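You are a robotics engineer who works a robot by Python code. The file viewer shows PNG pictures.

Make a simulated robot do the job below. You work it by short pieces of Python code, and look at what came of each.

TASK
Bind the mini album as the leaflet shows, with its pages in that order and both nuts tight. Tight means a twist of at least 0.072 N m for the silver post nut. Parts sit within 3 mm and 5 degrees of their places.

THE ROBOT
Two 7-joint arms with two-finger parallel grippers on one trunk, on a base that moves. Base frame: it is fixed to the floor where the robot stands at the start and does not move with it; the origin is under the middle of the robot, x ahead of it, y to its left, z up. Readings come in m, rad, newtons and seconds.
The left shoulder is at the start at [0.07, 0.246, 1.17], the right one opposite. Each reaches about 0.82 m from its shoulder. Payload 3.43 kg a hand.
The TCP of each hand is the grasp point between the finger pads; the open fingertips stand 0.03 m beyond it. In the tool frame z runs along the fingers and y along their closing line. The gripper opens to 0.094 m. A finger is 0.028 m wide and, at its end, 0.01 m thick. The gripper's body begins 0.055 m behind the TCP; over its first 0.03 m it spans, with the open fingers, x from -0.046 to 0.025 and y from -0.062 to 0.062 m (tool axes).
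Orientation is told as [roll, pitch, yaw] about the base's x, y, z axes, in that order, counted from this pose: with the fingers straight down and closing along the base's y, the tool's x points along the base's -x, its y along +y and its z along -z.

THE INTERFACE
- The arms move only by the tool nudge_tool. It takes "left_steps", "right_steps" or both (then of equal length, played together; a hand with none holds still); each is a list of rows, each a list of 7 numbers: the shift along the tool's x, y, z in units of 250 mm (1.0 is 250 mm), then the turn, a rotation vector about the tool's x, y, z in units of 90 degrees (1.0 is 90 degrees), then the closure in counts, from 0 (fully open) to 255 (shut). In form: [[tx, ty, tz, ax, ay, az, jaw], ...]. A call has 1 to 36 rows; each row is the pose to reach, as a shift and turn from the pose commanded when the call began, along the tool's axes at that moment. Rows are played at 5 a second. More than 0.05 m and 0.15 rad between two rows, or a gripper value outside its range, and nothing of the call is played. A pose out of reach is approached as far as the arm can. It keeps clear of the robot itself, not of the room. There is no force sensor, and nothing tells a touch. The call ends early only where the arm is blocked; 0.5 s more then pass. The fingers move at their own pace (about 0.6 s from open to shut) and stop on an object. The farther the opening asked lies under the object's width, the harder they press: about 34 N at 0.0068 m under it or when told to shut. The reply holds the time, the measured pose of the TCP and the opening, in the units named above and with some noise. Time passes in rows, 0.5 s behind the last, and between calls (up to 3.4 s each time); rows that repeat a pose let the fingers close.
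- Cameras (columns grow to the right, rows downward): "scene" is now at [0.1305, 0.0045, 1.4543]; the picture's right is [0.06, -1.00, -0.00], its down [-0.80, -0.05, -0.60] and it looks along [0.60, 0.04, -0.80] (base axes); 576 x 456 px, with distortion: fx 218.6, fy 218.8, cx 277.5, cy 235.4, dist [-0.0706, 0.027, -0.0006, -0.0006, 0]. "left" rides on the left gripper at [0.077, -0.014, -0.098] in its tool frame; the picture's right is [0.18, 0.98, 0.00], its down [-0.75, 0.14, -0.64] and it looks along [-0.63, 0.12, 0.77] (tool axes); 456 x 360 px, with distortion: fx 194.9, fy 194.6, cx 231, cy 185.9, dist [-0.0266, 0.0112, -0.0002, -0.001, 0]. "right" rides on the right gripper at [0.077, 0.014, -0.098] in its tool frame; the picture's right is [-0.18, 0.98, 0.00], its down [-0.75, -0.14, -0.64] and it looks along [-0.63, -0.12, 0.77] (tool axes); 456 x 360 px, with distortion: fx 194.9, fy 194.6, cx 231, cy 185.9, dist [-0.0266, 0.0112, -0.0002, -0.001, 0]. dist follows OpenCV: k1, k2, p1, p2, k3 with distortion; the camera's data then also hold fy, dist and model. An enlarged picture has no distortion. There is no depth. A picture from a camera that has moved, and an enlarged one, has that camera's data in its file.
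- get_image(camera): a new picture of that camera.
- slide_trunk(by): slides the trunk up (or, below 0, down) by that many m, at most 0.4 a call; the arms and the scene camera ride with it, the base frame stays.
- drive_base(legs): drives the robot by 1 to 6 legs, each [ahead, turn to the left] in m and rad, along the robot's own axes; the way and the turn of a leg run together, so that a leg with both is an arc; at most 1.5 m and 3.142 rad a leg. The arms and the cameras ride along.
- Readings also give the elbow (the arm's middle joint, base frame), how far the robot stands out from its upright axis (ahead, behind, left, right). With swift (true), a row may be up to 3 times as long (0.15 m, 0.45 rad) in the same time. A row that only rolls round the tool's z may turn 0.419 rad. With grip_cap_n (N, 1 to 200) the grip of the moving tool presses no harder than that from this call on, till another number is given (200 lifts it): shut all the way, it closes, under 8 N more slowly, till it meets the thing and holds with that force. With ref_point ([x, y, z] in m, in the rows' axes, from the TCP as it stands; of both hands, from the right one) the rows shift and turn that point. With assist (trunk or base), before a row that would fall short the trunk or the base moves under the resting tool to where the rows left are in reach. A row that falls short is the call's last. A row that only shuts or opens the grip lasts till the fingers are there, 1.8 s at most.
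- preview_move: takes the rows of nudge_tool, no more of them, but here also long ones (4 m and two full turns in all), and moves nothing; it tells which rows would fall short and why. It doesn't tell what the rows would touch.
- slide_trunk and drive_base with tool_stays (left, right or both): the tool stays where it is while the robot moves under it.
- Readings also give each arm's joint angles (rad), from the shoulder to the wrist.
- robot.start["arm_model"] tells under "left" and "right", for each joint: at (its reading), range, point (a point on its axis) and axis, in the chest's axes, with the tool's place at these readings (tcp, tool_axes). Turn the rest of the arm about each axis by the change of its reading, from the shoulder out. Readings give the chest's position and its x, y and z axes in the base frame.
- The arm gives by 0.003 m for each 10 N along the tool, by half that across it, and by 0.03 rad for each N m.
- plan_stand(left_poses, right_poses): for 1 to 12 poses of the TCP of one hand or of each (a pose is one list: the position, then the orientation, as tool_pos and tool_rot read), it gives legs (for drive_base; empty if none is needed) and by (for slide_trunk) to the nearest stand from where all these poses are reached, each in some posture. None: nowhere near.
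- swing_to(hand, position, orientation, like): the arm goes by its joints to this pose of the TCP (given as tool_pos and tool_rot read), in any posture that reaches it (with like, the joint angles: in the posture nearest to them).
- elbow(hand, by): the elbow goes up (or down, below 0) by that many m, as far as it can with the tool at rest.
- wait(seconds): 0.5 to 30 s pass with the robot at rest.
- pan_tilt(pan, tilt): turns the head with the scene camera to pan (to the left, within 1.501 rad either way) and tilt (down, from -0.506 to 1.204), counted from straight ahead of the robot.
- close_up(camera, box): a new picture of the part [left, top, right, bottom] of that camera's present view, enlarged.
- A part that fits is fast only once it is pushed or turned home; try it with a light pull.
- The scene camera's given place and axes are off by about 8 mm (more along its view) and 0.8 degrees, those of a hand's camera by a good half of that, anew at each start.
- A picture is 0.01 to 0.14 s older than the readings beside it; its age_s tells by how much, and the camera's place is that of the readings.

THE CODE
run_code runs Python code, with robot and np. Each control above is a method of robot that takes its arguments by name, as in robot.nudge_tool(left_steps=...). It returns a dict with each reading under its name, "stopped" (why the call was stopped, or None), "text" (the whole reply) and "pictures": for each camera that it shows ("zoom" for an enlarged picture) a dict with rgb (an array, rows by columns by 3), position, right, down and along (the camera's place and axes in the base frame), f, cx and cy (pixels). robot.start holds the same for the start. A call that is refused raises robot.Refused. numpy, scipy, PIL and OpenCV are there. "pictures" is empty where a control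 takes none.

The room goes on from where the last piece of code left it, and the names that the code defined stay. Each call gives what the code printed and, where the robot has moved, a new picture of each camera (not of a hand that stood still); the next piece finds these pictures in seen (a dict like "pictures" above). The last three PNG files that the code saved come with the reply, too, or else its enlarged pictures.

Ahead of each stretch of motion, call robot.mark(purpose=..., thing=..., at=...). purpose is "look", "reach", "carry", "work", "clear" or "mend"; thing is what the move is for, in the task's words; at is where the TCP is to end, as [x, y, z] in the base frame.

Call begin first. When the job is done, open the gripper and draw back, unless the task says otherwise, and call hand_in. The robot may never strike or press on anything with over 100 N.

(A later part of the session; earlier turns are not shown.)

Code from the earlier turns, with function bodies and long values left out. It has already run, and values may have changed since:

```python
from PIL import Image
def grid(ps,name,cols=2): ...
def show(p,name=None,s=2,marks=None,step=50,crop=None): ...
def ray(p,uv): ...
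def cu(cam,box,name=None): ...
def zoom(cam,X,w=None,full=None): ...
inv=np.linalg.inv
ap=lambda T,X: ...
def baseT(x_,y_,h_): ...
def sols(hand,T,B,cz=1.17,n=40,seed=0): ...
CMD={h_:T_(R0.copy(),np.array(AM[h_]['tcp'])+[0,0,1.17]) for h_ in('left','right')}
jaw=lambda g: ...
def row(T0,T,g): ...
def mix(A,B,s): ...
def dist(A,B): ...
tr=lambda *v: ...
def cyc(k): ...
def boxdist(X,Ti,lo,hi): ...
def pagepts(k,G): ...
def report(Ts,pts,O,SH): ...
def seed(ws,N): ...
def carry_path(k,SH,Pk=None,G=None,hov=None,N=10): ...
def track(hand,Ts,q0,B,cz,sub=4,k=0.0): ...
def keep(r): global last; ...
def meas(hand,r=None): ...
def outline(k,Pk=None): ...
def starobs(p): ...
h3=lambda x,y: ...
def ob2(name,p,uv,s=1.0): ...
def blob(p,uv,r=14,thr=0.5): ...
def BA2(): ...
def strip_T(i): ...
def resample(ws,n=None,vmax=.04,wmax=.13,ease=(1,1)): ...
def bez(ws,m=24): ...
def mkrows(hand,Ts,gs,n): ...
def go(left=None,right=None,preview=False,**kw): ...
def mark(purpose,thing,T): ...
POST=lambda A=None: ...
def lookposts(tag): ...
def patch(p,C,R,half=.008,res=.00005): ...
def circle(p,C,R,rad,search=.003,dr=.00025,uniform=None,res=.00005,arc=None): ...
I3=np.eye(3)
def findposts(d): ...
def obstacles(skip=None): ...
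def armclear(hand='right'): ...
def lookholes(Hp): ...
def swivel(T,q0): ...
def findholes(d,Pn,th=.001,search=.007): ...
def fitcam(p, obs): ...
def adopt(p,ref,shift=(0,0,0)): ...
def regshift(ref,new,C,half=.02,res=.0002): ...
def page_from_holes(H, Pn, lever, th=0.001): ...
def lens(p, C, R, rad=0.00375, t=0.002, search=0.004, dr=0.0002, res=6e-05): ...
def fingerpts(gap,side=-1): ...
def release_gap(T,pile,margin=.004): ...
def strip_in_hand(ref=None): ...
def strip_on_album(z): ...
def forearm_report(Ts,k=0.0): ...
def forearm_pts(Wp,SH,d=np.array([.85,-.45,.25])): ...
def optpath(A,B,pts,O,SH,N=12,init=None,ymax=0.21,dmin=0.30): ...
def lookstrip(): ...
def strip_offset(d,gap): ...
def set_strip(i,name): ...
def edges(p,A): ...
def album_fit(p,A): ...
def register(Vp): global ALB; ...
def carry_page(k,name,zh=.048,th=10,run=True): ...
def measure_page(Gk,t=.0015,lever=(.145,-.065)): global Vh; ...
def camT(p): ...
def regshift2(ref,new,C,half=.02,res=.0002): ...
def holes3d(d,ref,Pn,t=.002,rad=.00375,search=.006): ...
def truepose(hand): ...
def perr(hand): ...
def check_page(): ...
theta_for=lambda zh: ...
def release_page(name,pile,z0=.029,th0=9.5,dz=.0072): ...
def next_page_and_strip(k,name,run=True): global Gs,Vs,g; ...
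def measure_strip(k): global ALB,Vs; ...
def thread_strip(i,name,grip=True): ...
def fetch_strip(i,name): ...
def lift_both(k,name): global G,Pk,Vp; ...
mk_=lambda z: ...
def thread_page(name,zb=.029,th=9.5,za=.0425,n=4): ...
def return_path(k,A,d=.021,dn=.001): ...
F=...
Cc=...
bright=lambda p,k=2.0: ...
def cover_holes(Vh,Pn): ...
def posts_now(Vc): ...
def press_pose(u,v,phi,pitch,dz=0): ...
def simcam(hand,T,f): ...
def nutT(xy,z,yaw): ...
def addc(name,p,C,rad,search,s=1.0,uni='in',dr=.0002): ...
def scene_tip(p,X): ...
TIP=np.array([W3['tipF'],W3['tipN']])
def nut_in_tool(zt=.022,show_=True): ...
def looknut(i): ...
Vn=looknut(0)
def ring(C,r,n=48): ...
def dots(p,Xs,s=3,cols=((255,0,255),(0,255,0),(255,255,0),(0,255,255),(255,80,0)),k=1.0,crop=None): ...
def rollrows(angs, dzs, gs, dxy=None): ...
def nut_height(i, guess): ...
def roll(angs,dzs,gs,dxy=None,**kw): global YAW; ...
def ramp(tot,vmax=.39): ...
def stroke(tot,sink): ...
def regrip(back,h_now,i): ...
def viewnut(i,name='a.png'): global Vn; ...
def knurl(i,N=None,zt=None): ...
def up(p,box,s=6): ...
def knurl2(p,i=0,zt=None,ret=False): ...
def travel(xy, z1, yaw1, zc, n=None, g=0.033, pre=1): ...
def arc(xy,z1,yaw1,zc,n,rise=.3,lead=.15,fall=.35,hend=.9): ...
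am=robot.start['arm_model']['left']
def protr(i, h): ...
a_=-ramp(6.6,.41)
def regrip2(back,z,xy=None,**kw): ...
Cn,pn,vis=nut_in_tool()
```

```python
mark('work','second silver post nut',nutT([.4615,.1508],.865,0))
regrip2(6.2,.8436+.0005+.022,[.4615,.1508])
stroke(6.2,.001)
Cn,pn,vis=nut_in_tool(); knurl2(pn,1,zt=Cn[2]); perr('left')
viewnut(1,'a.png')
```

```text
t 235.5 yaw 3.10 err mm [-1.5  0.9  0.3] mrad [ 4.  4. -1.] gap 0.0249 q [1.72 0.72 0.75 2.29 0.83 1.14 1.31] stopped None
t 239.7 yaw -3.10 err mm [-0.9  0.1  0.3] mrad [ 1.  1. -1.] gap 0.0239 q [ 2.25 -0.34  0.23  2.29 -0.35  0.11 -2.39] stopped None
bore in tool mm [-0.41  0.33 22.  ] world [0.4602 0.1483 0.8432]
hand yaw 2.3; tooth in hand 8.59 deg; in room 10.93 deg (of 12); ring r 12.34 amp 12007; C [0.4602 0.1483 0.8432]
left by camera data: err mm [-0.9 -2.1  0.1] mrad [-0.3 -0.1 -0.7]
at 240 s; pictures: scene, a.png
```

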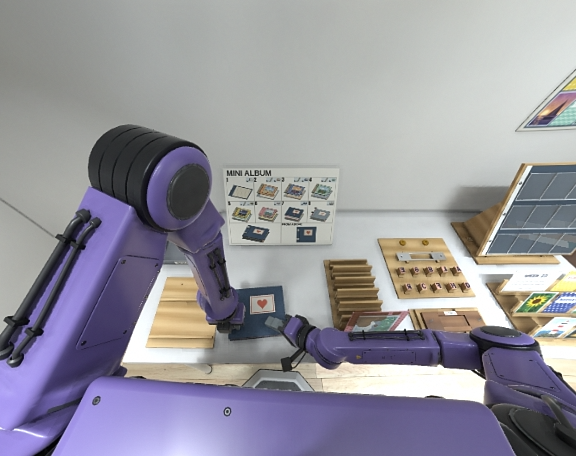

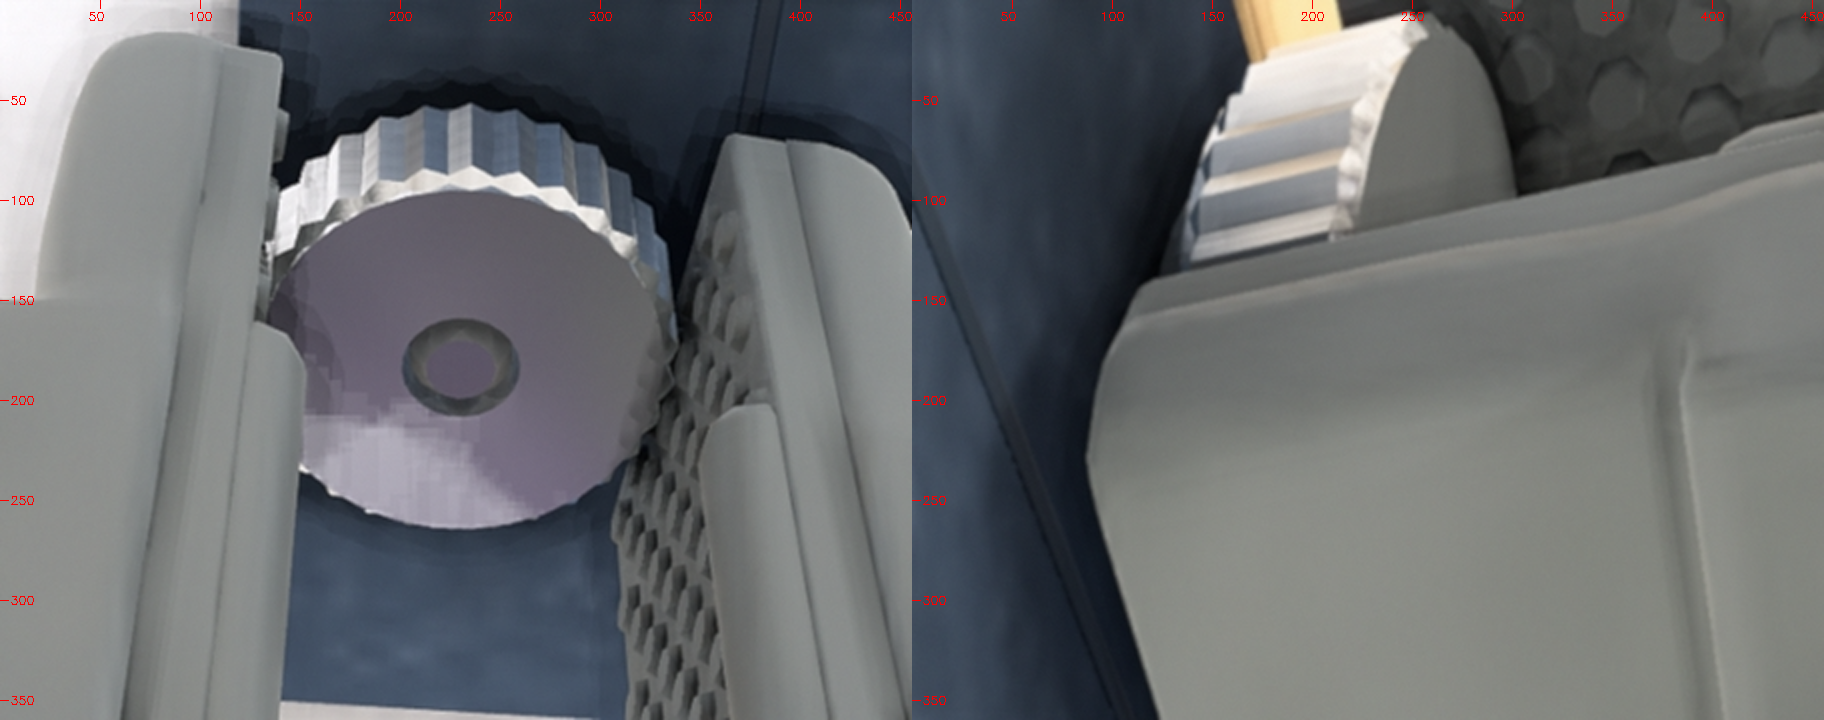

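```python
mark('work','second silver post nut',nutT([.4613,.1505],.8645,0))
regrip2(5.0,.8436-.0003+.022,[.4613,.1505],grip_cap_n=12)
Cn,pn,vis=nut_in_tool(); knurl2(pn,1,zt=Cn[2])
stroke(5.0,.0008)
Cn,pn,vis=nut_in_tool(); knurl2(pn,1,zt=Cn[2]); perr('left')
protr(1,-.001)
viewnut(1,'a.png'); W0=dict(Vn)
```

```text
t 244.6 yaw 1.90 err mm [-1.1  0.2  0.5] mrad [-1. -1. -2.] gap 0.0245 q [1.89 0.54 0.58 2.3  0.94 0.91 0.3 ] stopped None
bore in tool mm [-0.57  0.28 22.  ] world [0.4603 0.1512 0.8431]
hand yaw -71.2; tooth in hand 9.82 deg; in room 10.60 deg (of 12); ring r 12.29 amp 7596; C [0.4603 0.1512 0.8431]
t 248.2 yaw -3.10 err mm [-0.9  0.2  0.4] mrad [ 2. -5. -5.] gap 0.0244 q [ 2.25 -0.35  0.23  2.29 -0.34  0.12 -2.41] stopped None
bore in tool mm [-0.91  0.32 22.  ] world [0.4596 0.1498 0.8419]
hand yaw 2.1; tooth in hand 9.28 deg; in room 11.38 deg (of 12); ring r 12.34 amp 11901; C [0.4596 0.1498 0.8419]
left by camera data: err mm [-0.9 -0.4 -0.6] mrad [ 1.4 -4.9 -4.8]
nut top over tip -0.93 mm
at 248 s; pictures: scene, a.png
```

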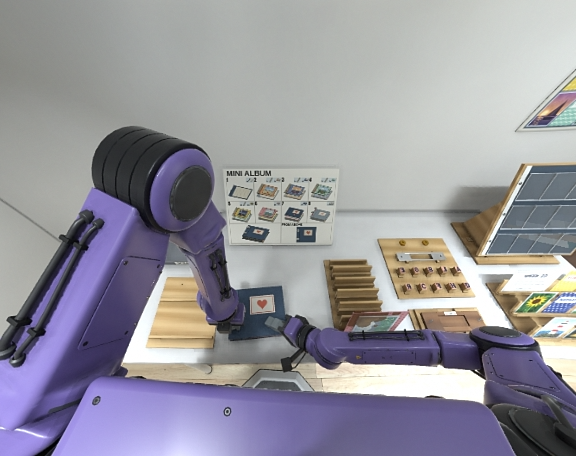

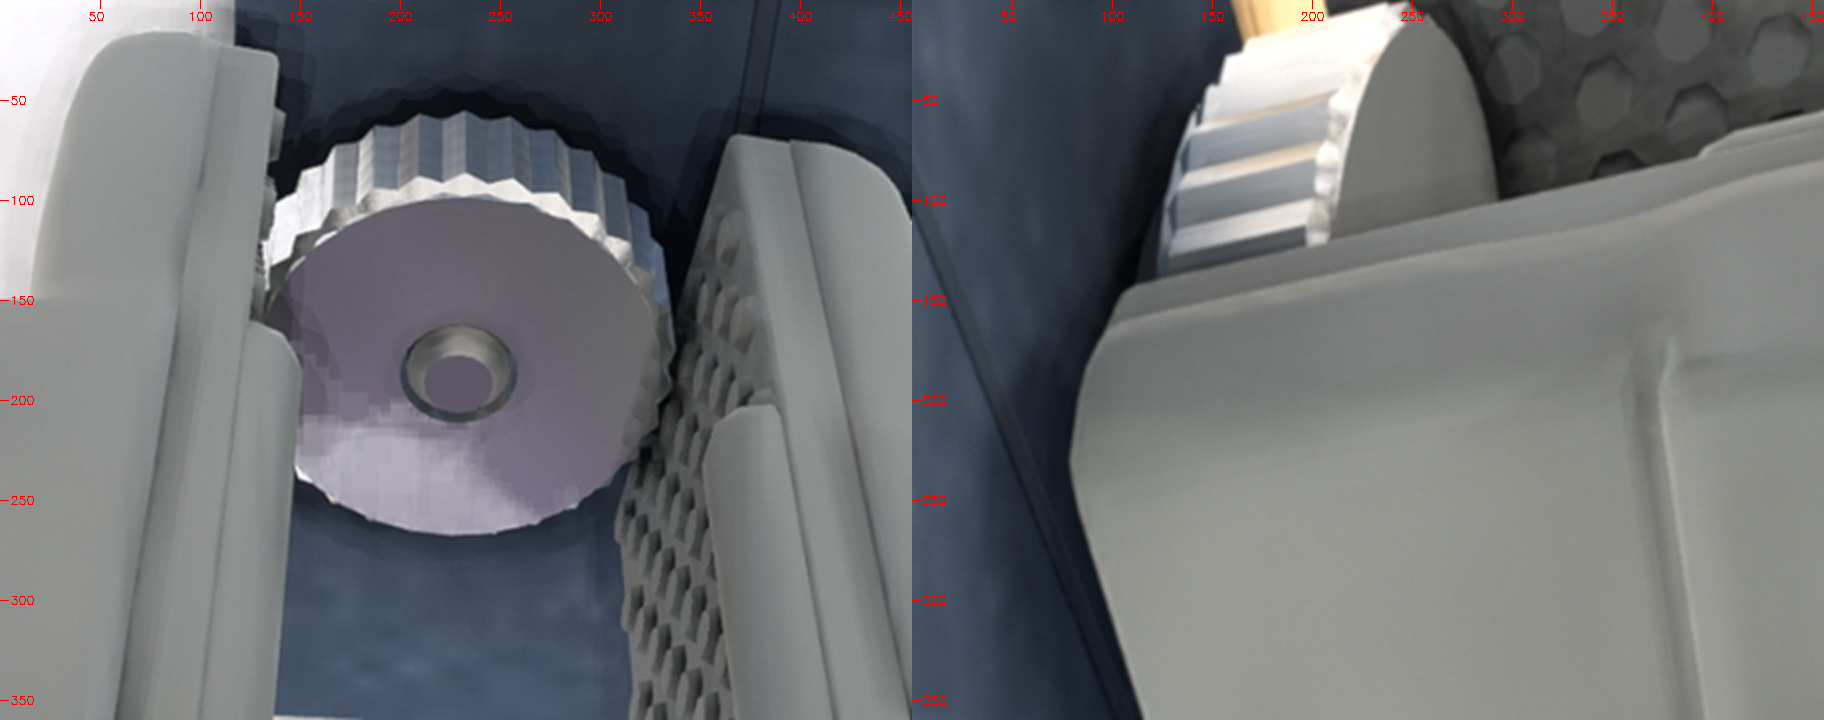

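```python
mark('work','second silver post nut',nutT([.4611,.1505],.8643,0))
regrip2(5.0,.8436-.001+.022,[.4611,.1505])
Cn,pn,vis=nut_in_tool(); knurl2(pn,1,zt=Cn[2])
stroke(3.95,.0003)
Cn,pn,vis=nut_in_tool(); knurl2(pn,1,zt=Cn[2]); perr('left')
protr(1,-.0013)
viewnut(1,'a.png'); W1=dict(Vn)
```

```text
t 253.2 yaw 1.90 err mm [-0.6  0.7 -0.6] mrad [ 2. -2.  1.] gap 0.0236 q [1.88 0.54 0.58 2.29 0.94 0.92 0.3 ] stopped None
bore in tool mm [-0.43  0.33 22.  ] world [0.4594 0.1513 0.843 ]
hand yaw -71.1; tooth in hand 10.79 deg; in room 11.67 deg (of 12); ring r 12.34 amp 7950; C [0.4595 0.1514 0.843 ]
t 256.2 yaw -2.05 err mm [-1.5  0.   2. ] mrad [-1. -0.  5.] gap 0.0241 q [ 2.23 -0.28  0.24  2.29  0.24  0.1  -1.97] stopped None
bore in tool mm [ 0.92  0.15 22.  ] world [0.4611 0.1511 0.8437]
hand yaw 62.7; tooth in hand 9.27 deg; in room 12.00 deg (of 12); ring r 12.54 amp 6991; C [0.4611 0.151  0.8437]
left by camera data: err mm [-0.5 -0.2  1.4] mrad [-0.3  0.7  3.2]
nut top over tip -1.37 mm
at 256 s; pictures: scene, left, a.png
```

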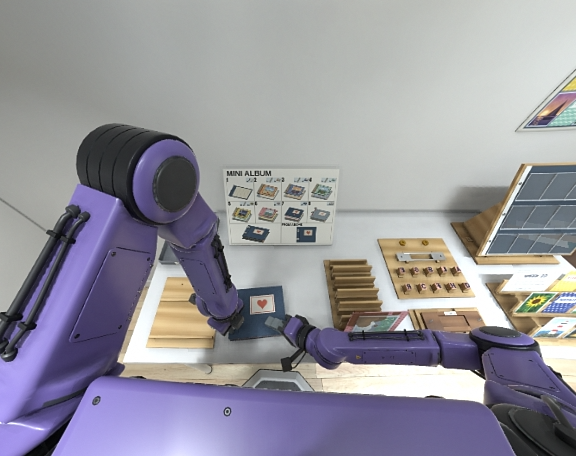

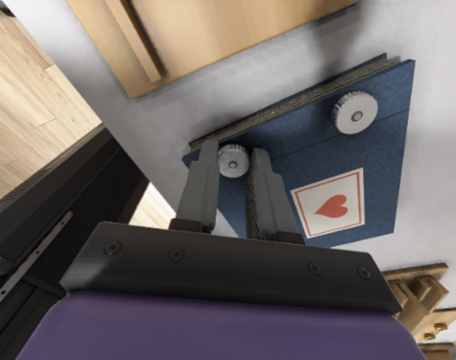

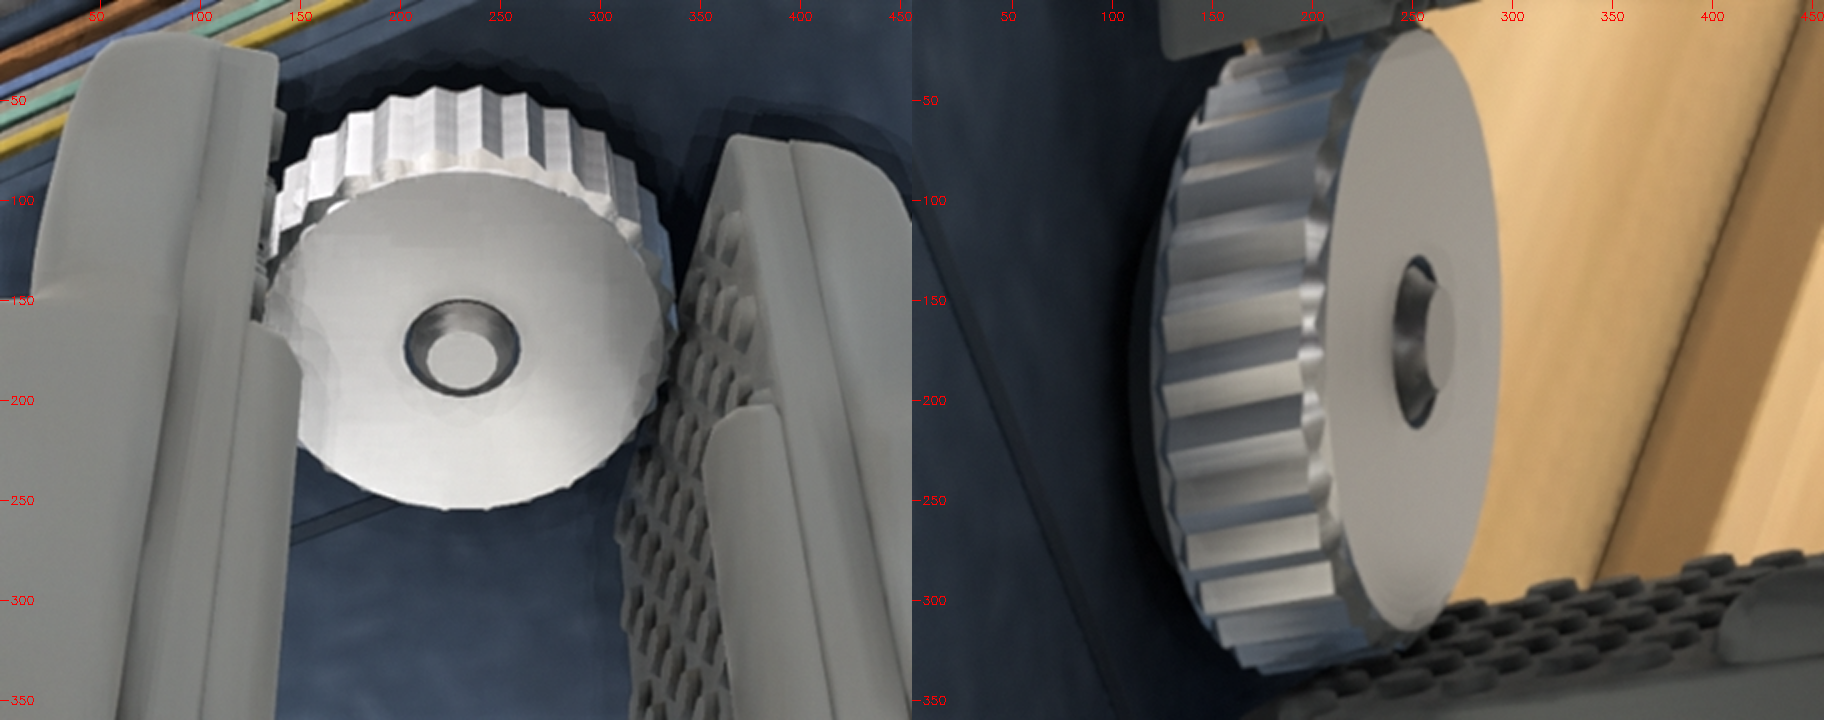

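```python
mark('work','second silver post nut',CMD['left'])
stroke(np.radians(30),0)
viewnut(1,'a.png'); W2=dict(Vn)
ims=[knurl2(V['n'],1) for V in (W1,W2)]
Image.fromarray(np.vstack(ims)).resize((1282,480)).save('b.png')
protr(1,-.0013)
```

```text
t 257.4 yaw -2.57 err mm [-1.2  0.4  1.7] mrad [ 3.  3. 10.] gap 0.0243 q [ 2.24 -0.31  0.23  2.29 -0.04  0.09 -2.18] stopped None
hand yaw 62.7; tooth in hand 9.32 deg; in room 0.05 deg (of 12); ring r 12.69 amp 7173; C [0.4609 0.1501 0.8423]
hand yaw 33.1; tooth in hand 0.46 deg; in room 9.53 deg (of 12); ring r 12.44 amp 6680; C [0.4607 0.1501 0.8423]
nut top over tip -1.30 mm
at 257 s; pictures: scene, left, a.png, b.png
```

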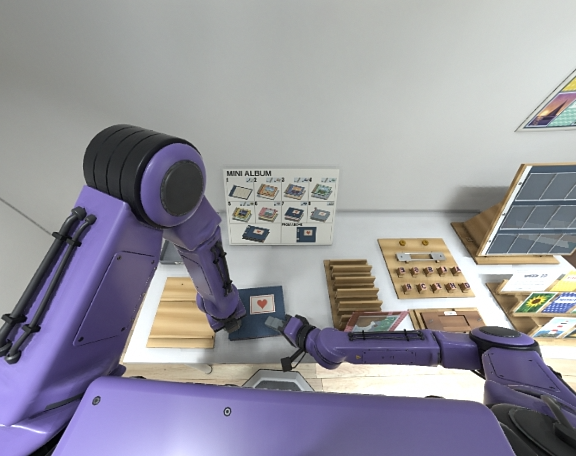

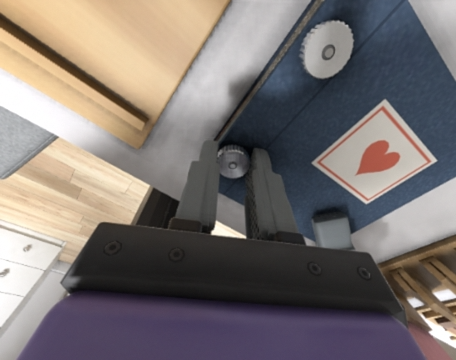

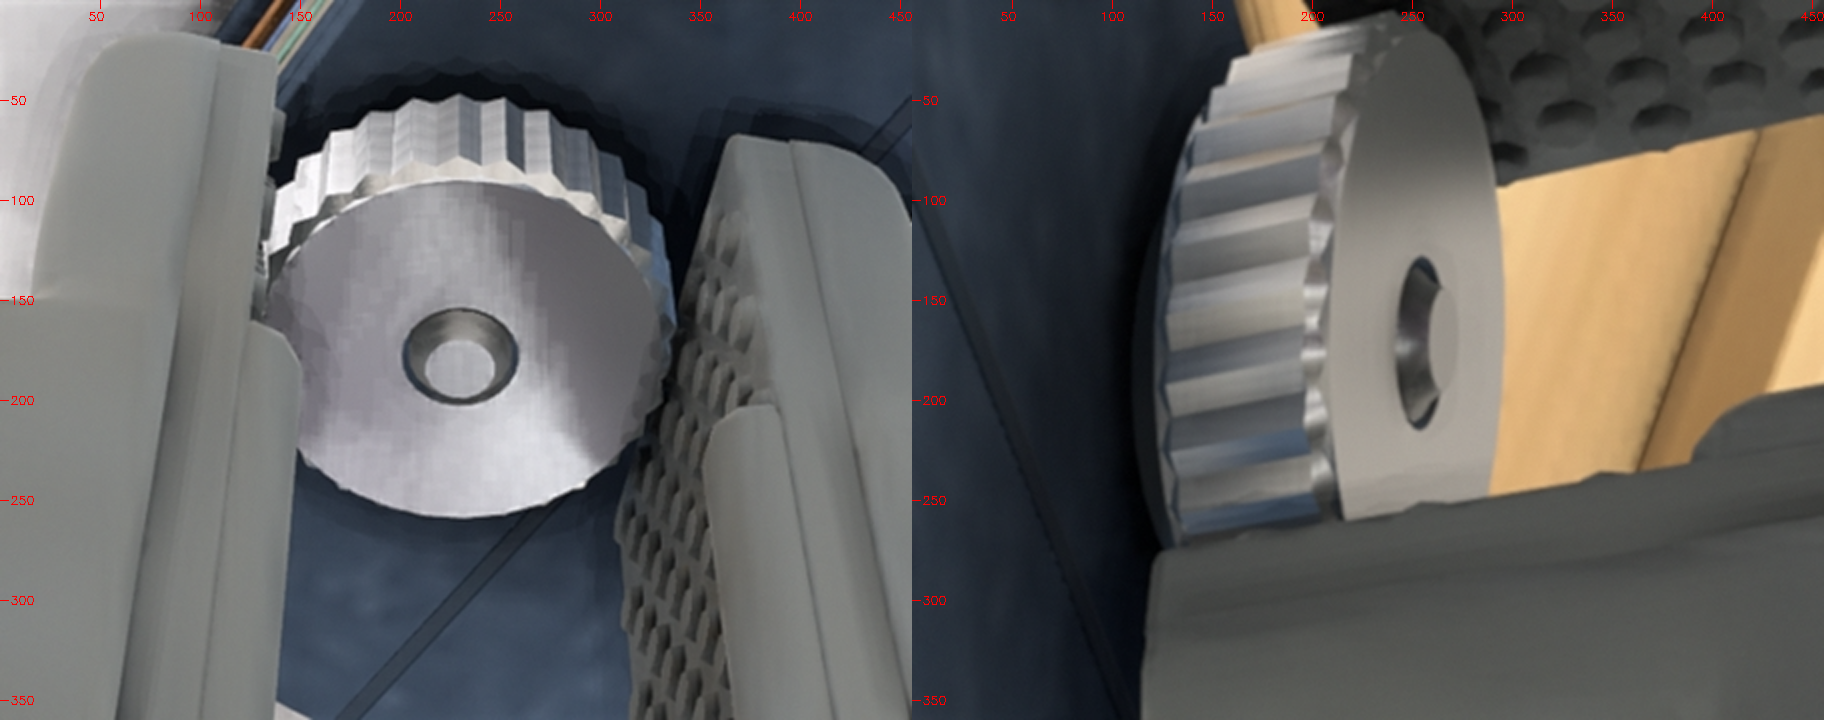

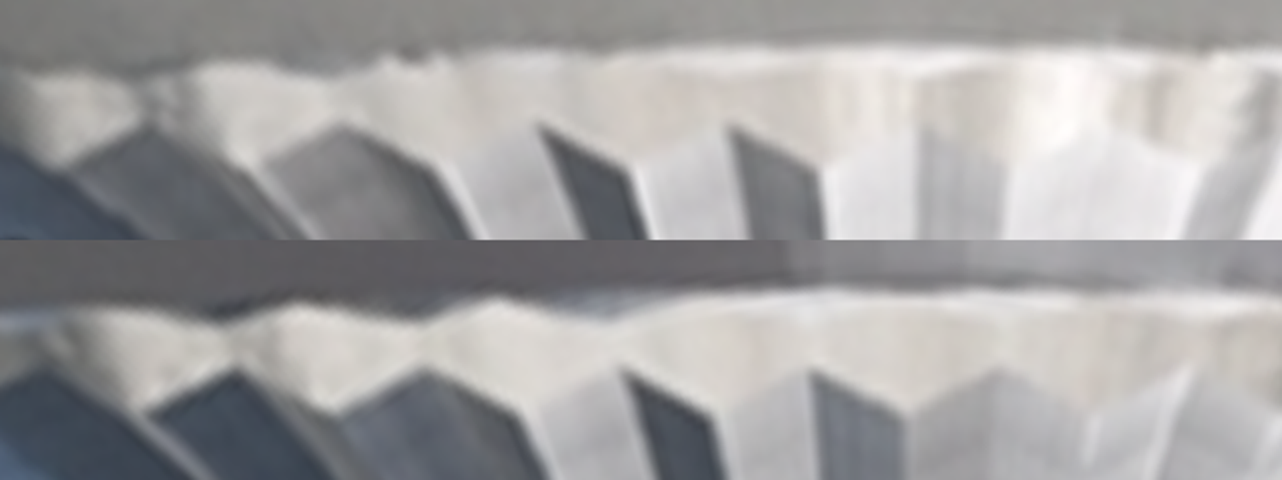

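```python
def bothnuts():
    out=[]
    for X in([.4607,.1503,.8423],[.5445,.163,.8423]):
        p=zoom('left',np.array(X),56); a=circle(p,np.array(X),I3,.0033,.004,.0002,'out',res=.00003); T=camT(p)@inv(MNT_left)
        out.append(ap(inv(T),a[1])[0])
    d=out[1]-out[0]; return np.arctan2(d[1],d[0]),np.linalg.norm(d),np.arctan2(T[1,0],T[0,0])
b0=[bothnuts() for k in range(3)]
mark('clear','second silver post nut',CMD['left'])
roll([0],[0],[.036])
b1=[bothnuts() for k in range(3)]
print(np.array(b0).round(4),np.array(b1).round(4)); print('spring back mrad',(np.mean(b1,0)-np.mean(b0,0))*1000)
print('right cmd',CMD['right'].round(3))
pS=cu('scene',[200,230,480,390]); show(pS,'a.png',s=3,step=0)
```

```text
t 257.9 yaw -2.57 err mm [1.3 0.2 0.4] mrad [ 3.  2. -0.] gap 0.0363 q [ 2.24 -0.31  0.23  2.29 -0.04  0.09 -2.19] stopped None
[[0.4186 0.085  0.5772]
 [0.4186 0.085  0.5772]
 [0.4186 0.085  0.5772]] [[0.4077 0.0851 0.5667]
 [0.4077 0.0851 0.5667]
 [0.4077 0.0851 0.5667]]
spring back mrad [-10.8435   0.1576 -10.4307]
right cmd [[-0.874  0.258  0.412  0.468]
 [ 0.486  0.463  0.741  0.021]
 [-0.     0.848 -0.53   0.851]
 [ 0.     0.     0.     1.   ]]
at 258 s; pictures: scene, left, a.png
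```

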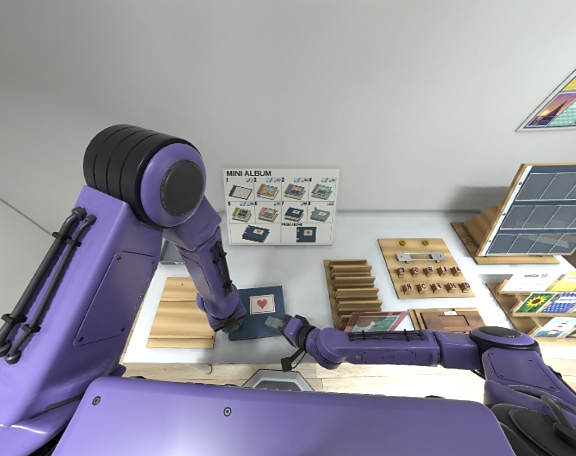

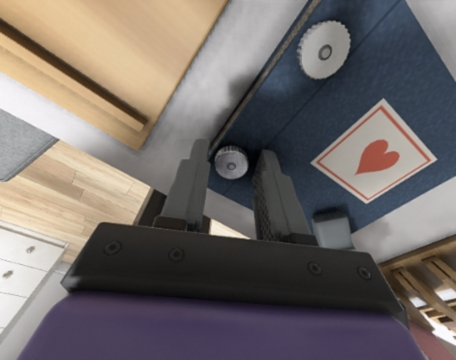

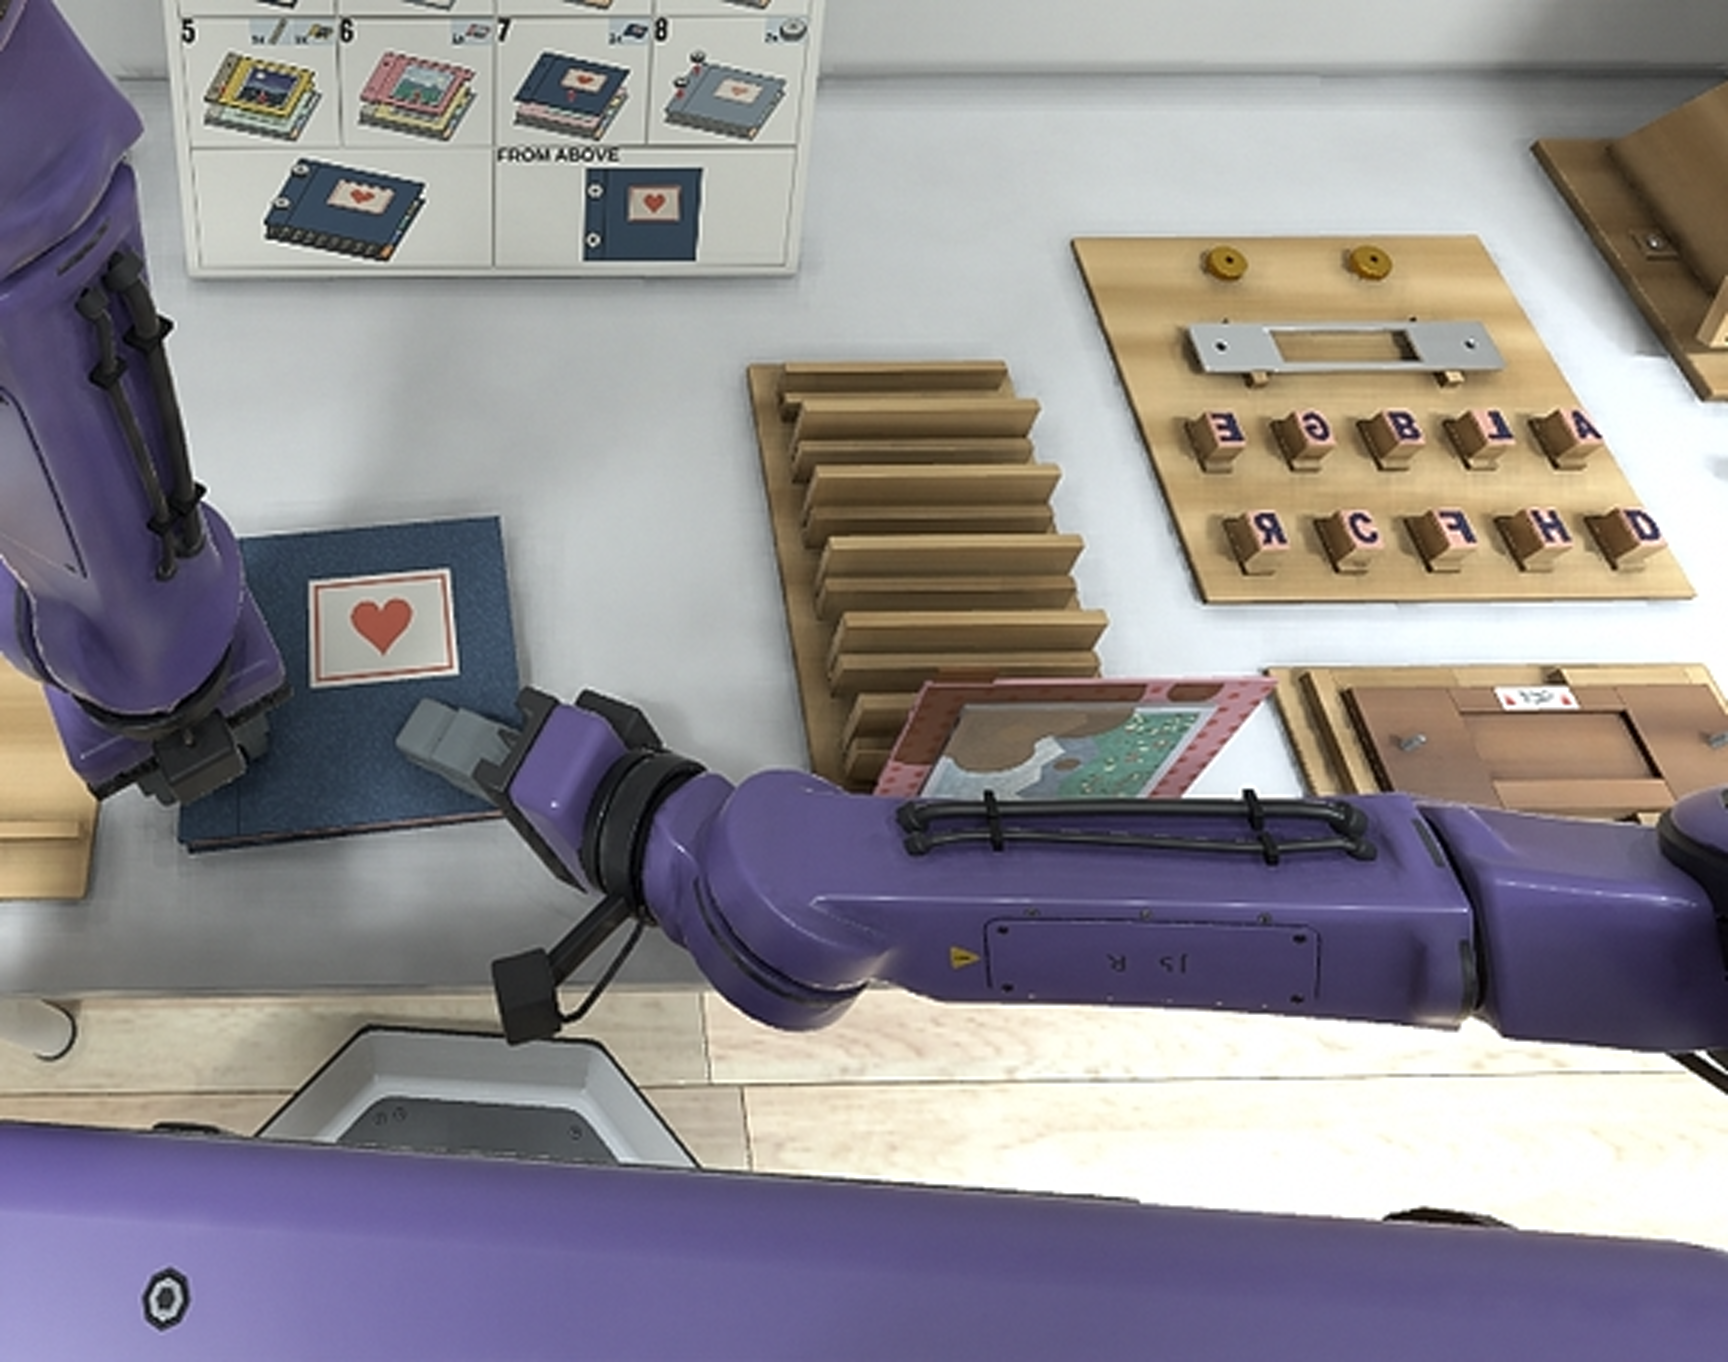

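```python
n=10; s=(np.arange(n)+1)/n; sm=lambda x:(lambda u:u*u*(3-2*u))(np.clip(x,0,1))
L0=CMD['left'].copy(); R0=CMD['right'].copy()
TL=[tr(.055*h,.115*h,.08*z)@L0 for h,z in zip(sm((s-.25)/.75),sm(s/.75))]
TR=[tr(-.01*h,-.04*h,.095*z)@R0 for h,z in zip(sm((s-.35)/.65),sm(s/.95))]
gL=list(.036+(.094-.036)*sm((s-.35)/.5)); gR=list(.094*sm((s-.45)/.55))
gR=[0 if g<.004 else g for g in gR]
go(left=(TL,gL),right=(TR,gR),preview=True)
mark('clear','mini album',TL[-1])
go(left=(TL,gL),right=(TR,gR))
Cc=np.array([.495,.09,.83])
F={'s':zoom('scene',Cc,96),'l':zoom('left',np.array([.503,.16,.82]),150),'r':zoom('right',np.array([.48,.11,.82]),200)}
show(F['s'],'a.png',s=2,step=0); grid([show(F['l'],step=0),show(F['r'],step=0)],'b.png',2)
```

```text
PREVIEW 10 every row is in reach
Traceback (most recent call last):
  File "code124", line 9, in <module>
    go(left=(TL,gL),right=(TR,gR))
    ~~^^^^^^^^^^^^^^^^^^^^^^^^^^^^
  File "code26", line 45, in go
    CMD[k]=v[1]; GAP[k]=v[2]; D=inv(CMD[k])@meas(k)
                                            ~~~~^^^
  File "code19", line 9, in meas
    r=r or last; return T_(toolR(r[hand+'_tool_rot']),r[hand+'_tool_pos'])
                           ~~~~~^^^^^^^^^^^^^^^^^^^^^
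  File "code9", line 4, in toolR
    def toolR(rpy): return Rot.from_euler('xyz',rpy).as_matrix()@R0
                           ~~~~~~~~~~~~~~~~~~~~~~~~~~~~~~~~~~~~~^~~
ValueError: matmul: Input operand 1 has a mismatch in its core dimension 0, with gufunc signature (n?,k),(k,m?)->(n?,m?) (size 4 is different from 3)
at 260 s; pictures: scene, right, left
```

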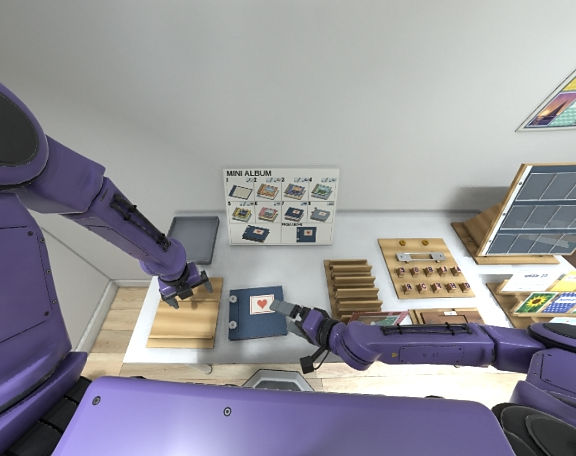

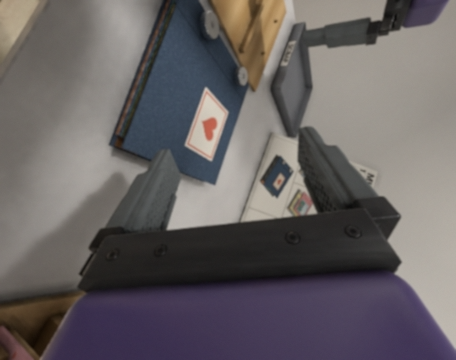

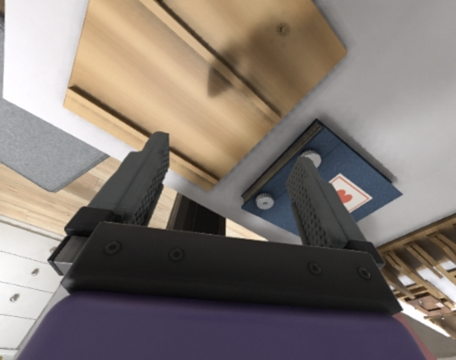

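```python
R0=np.diag([-1.,1.,-1.])
print(last['stopped'],last['left_tool_pos'],last['left_finger_gap'],last['right_tool_pos'],last['right_finger_gap'])
F={'s':cu('scene',[210,272,306,348]),'l':cu('left',[236,160,312,220]),'l2':cu('left',[270,114,346,174]),'r':cu('right',[100,90,176,150]),'r2':cu('right',[176,10,272,86]),'w':cu('scene',[120,160,500,380])}
show(F['s'],'a.png',s=2,step=0)
grid([show(bright(F[k],1.3),step=0) for k in('l','l2','r','r2')],'b.png',2)
show(F['w'],'c.png',s=3,step=0)
```

```text
None [0.5147, 0.2671, 0.9443] 0.0923 [0.4585, -0.0191, 0.9466] 0.0939
at 260 s; pictures: a.png, b.png, c.png
```

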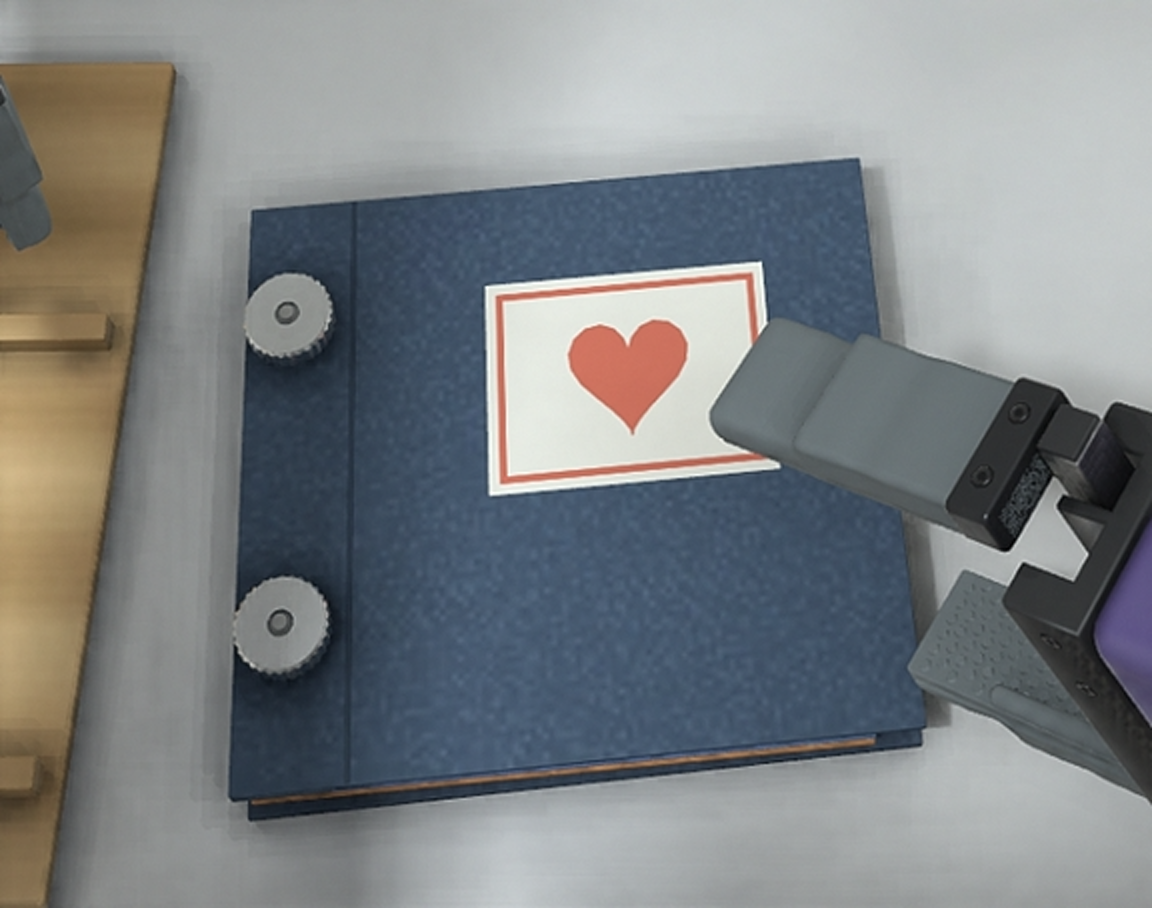

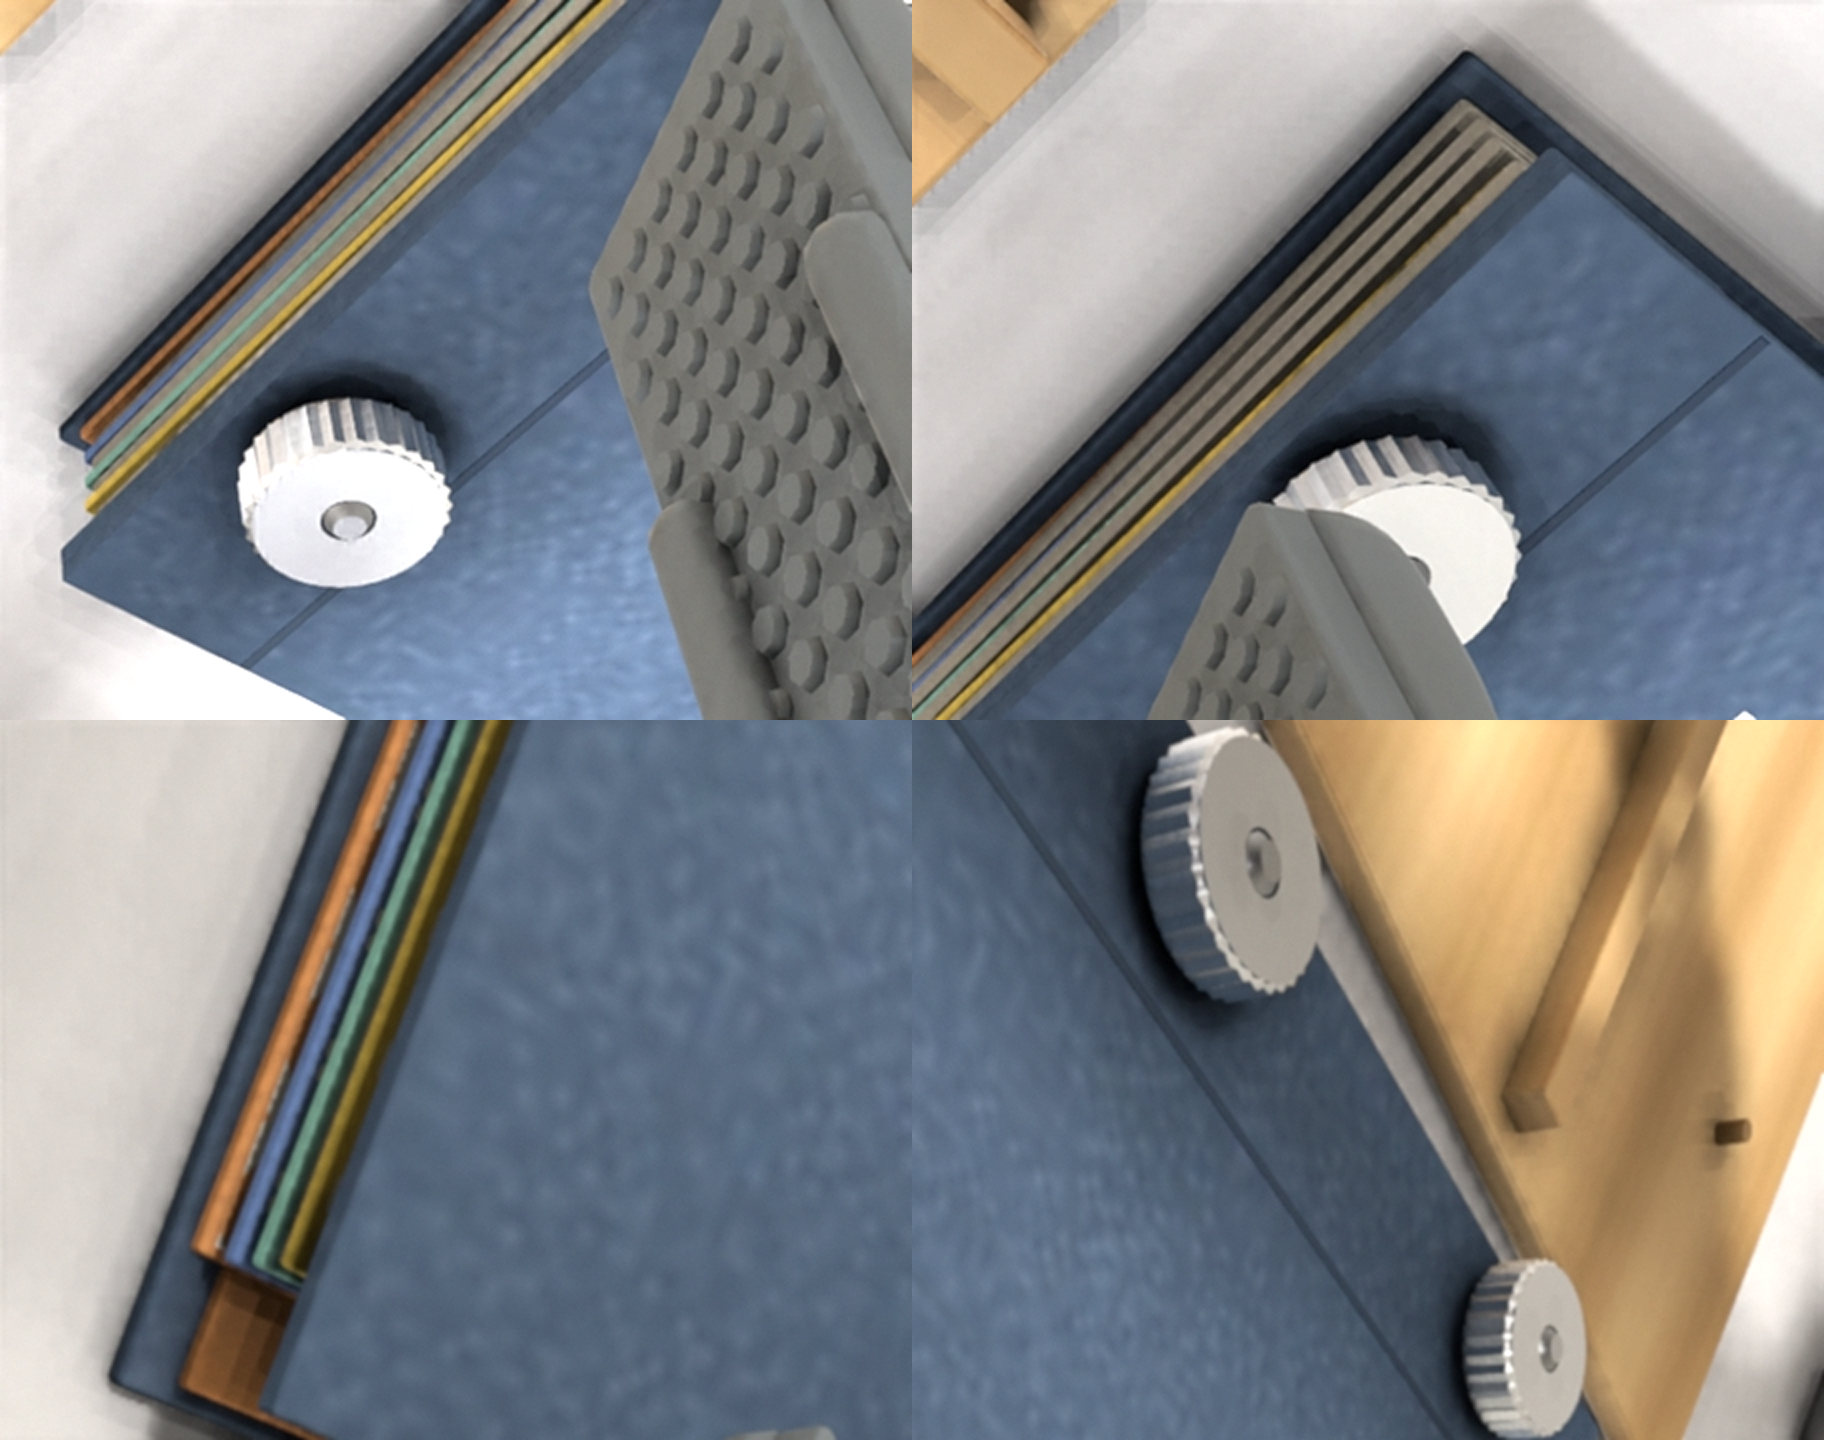

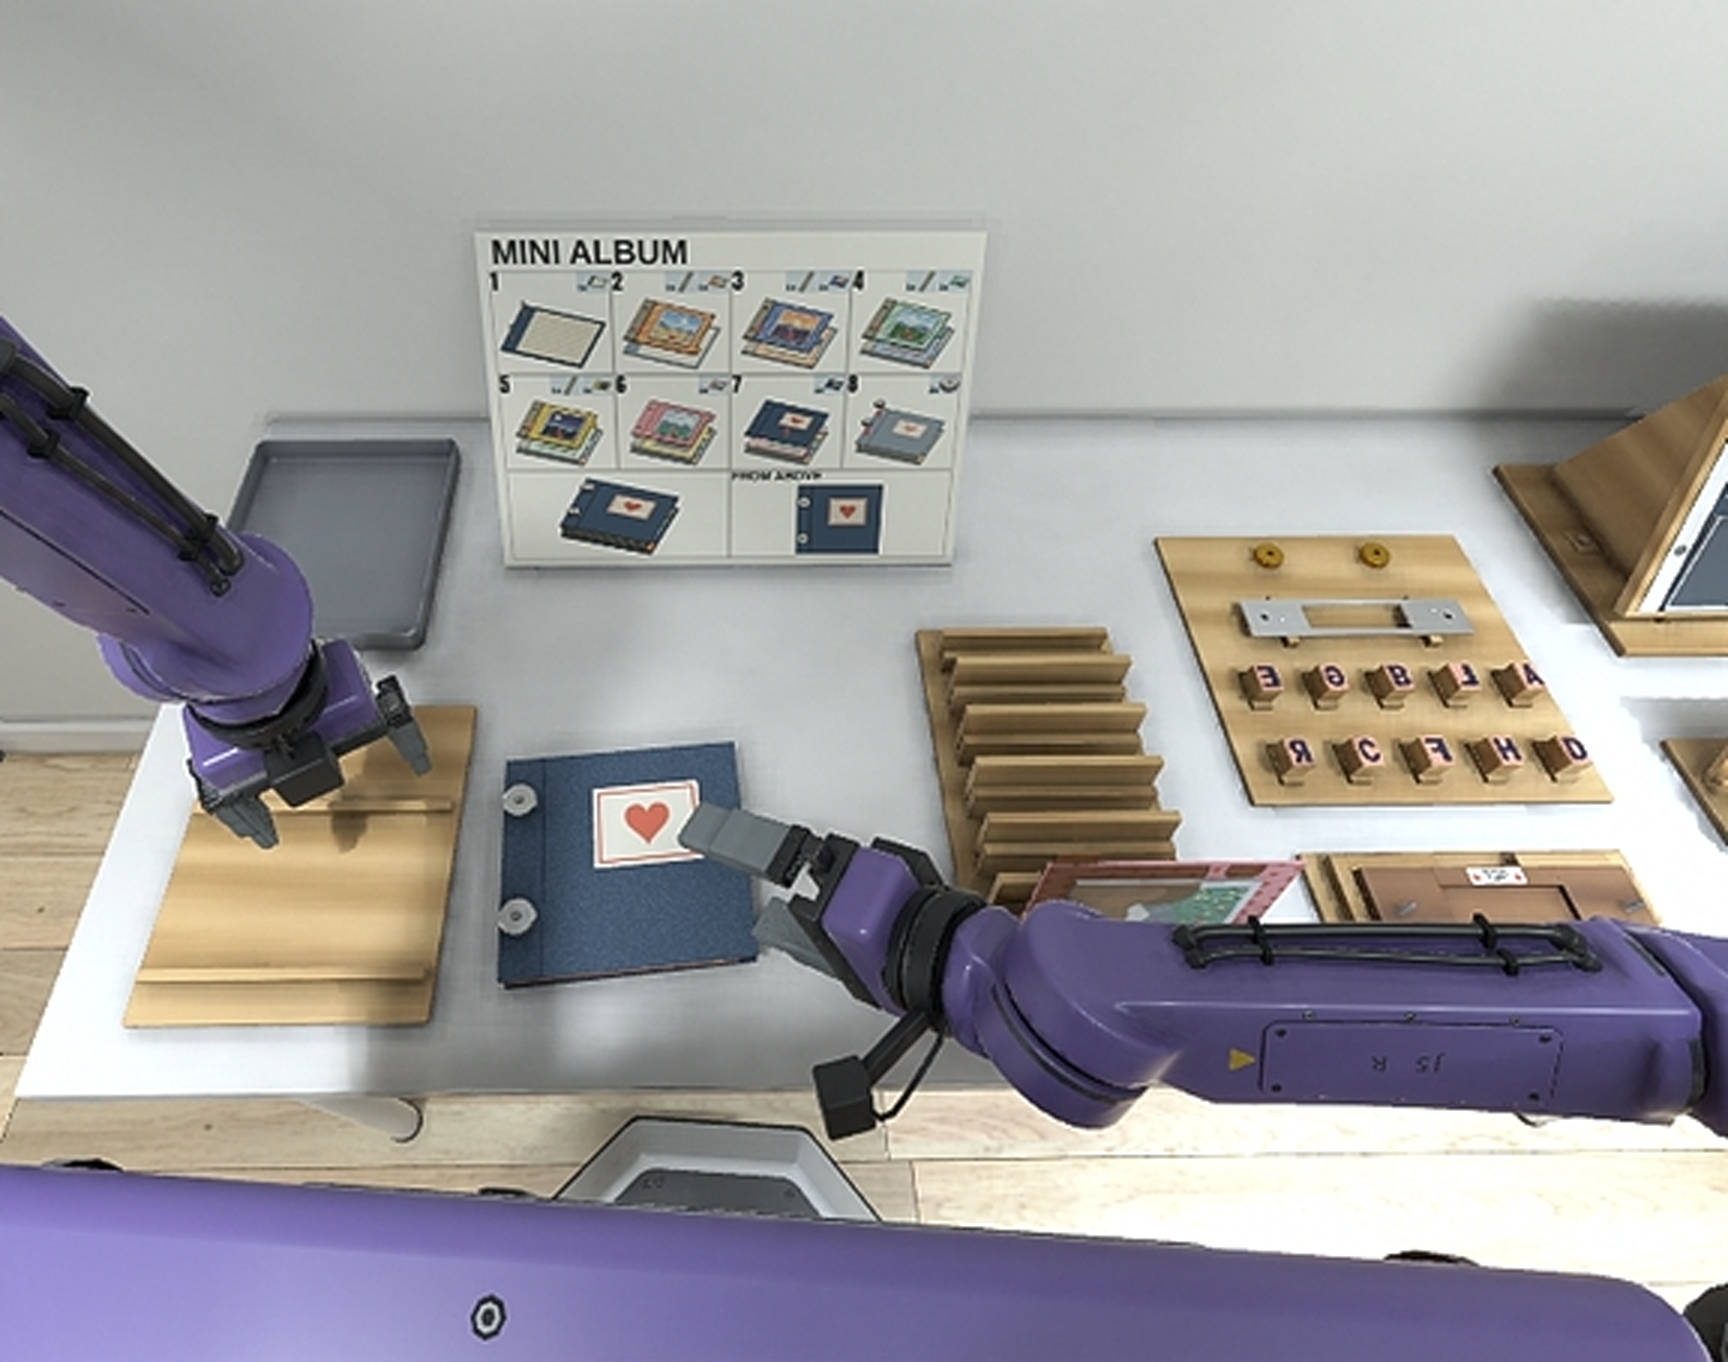

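Request:
hand_in()

```text
Handed in.
```

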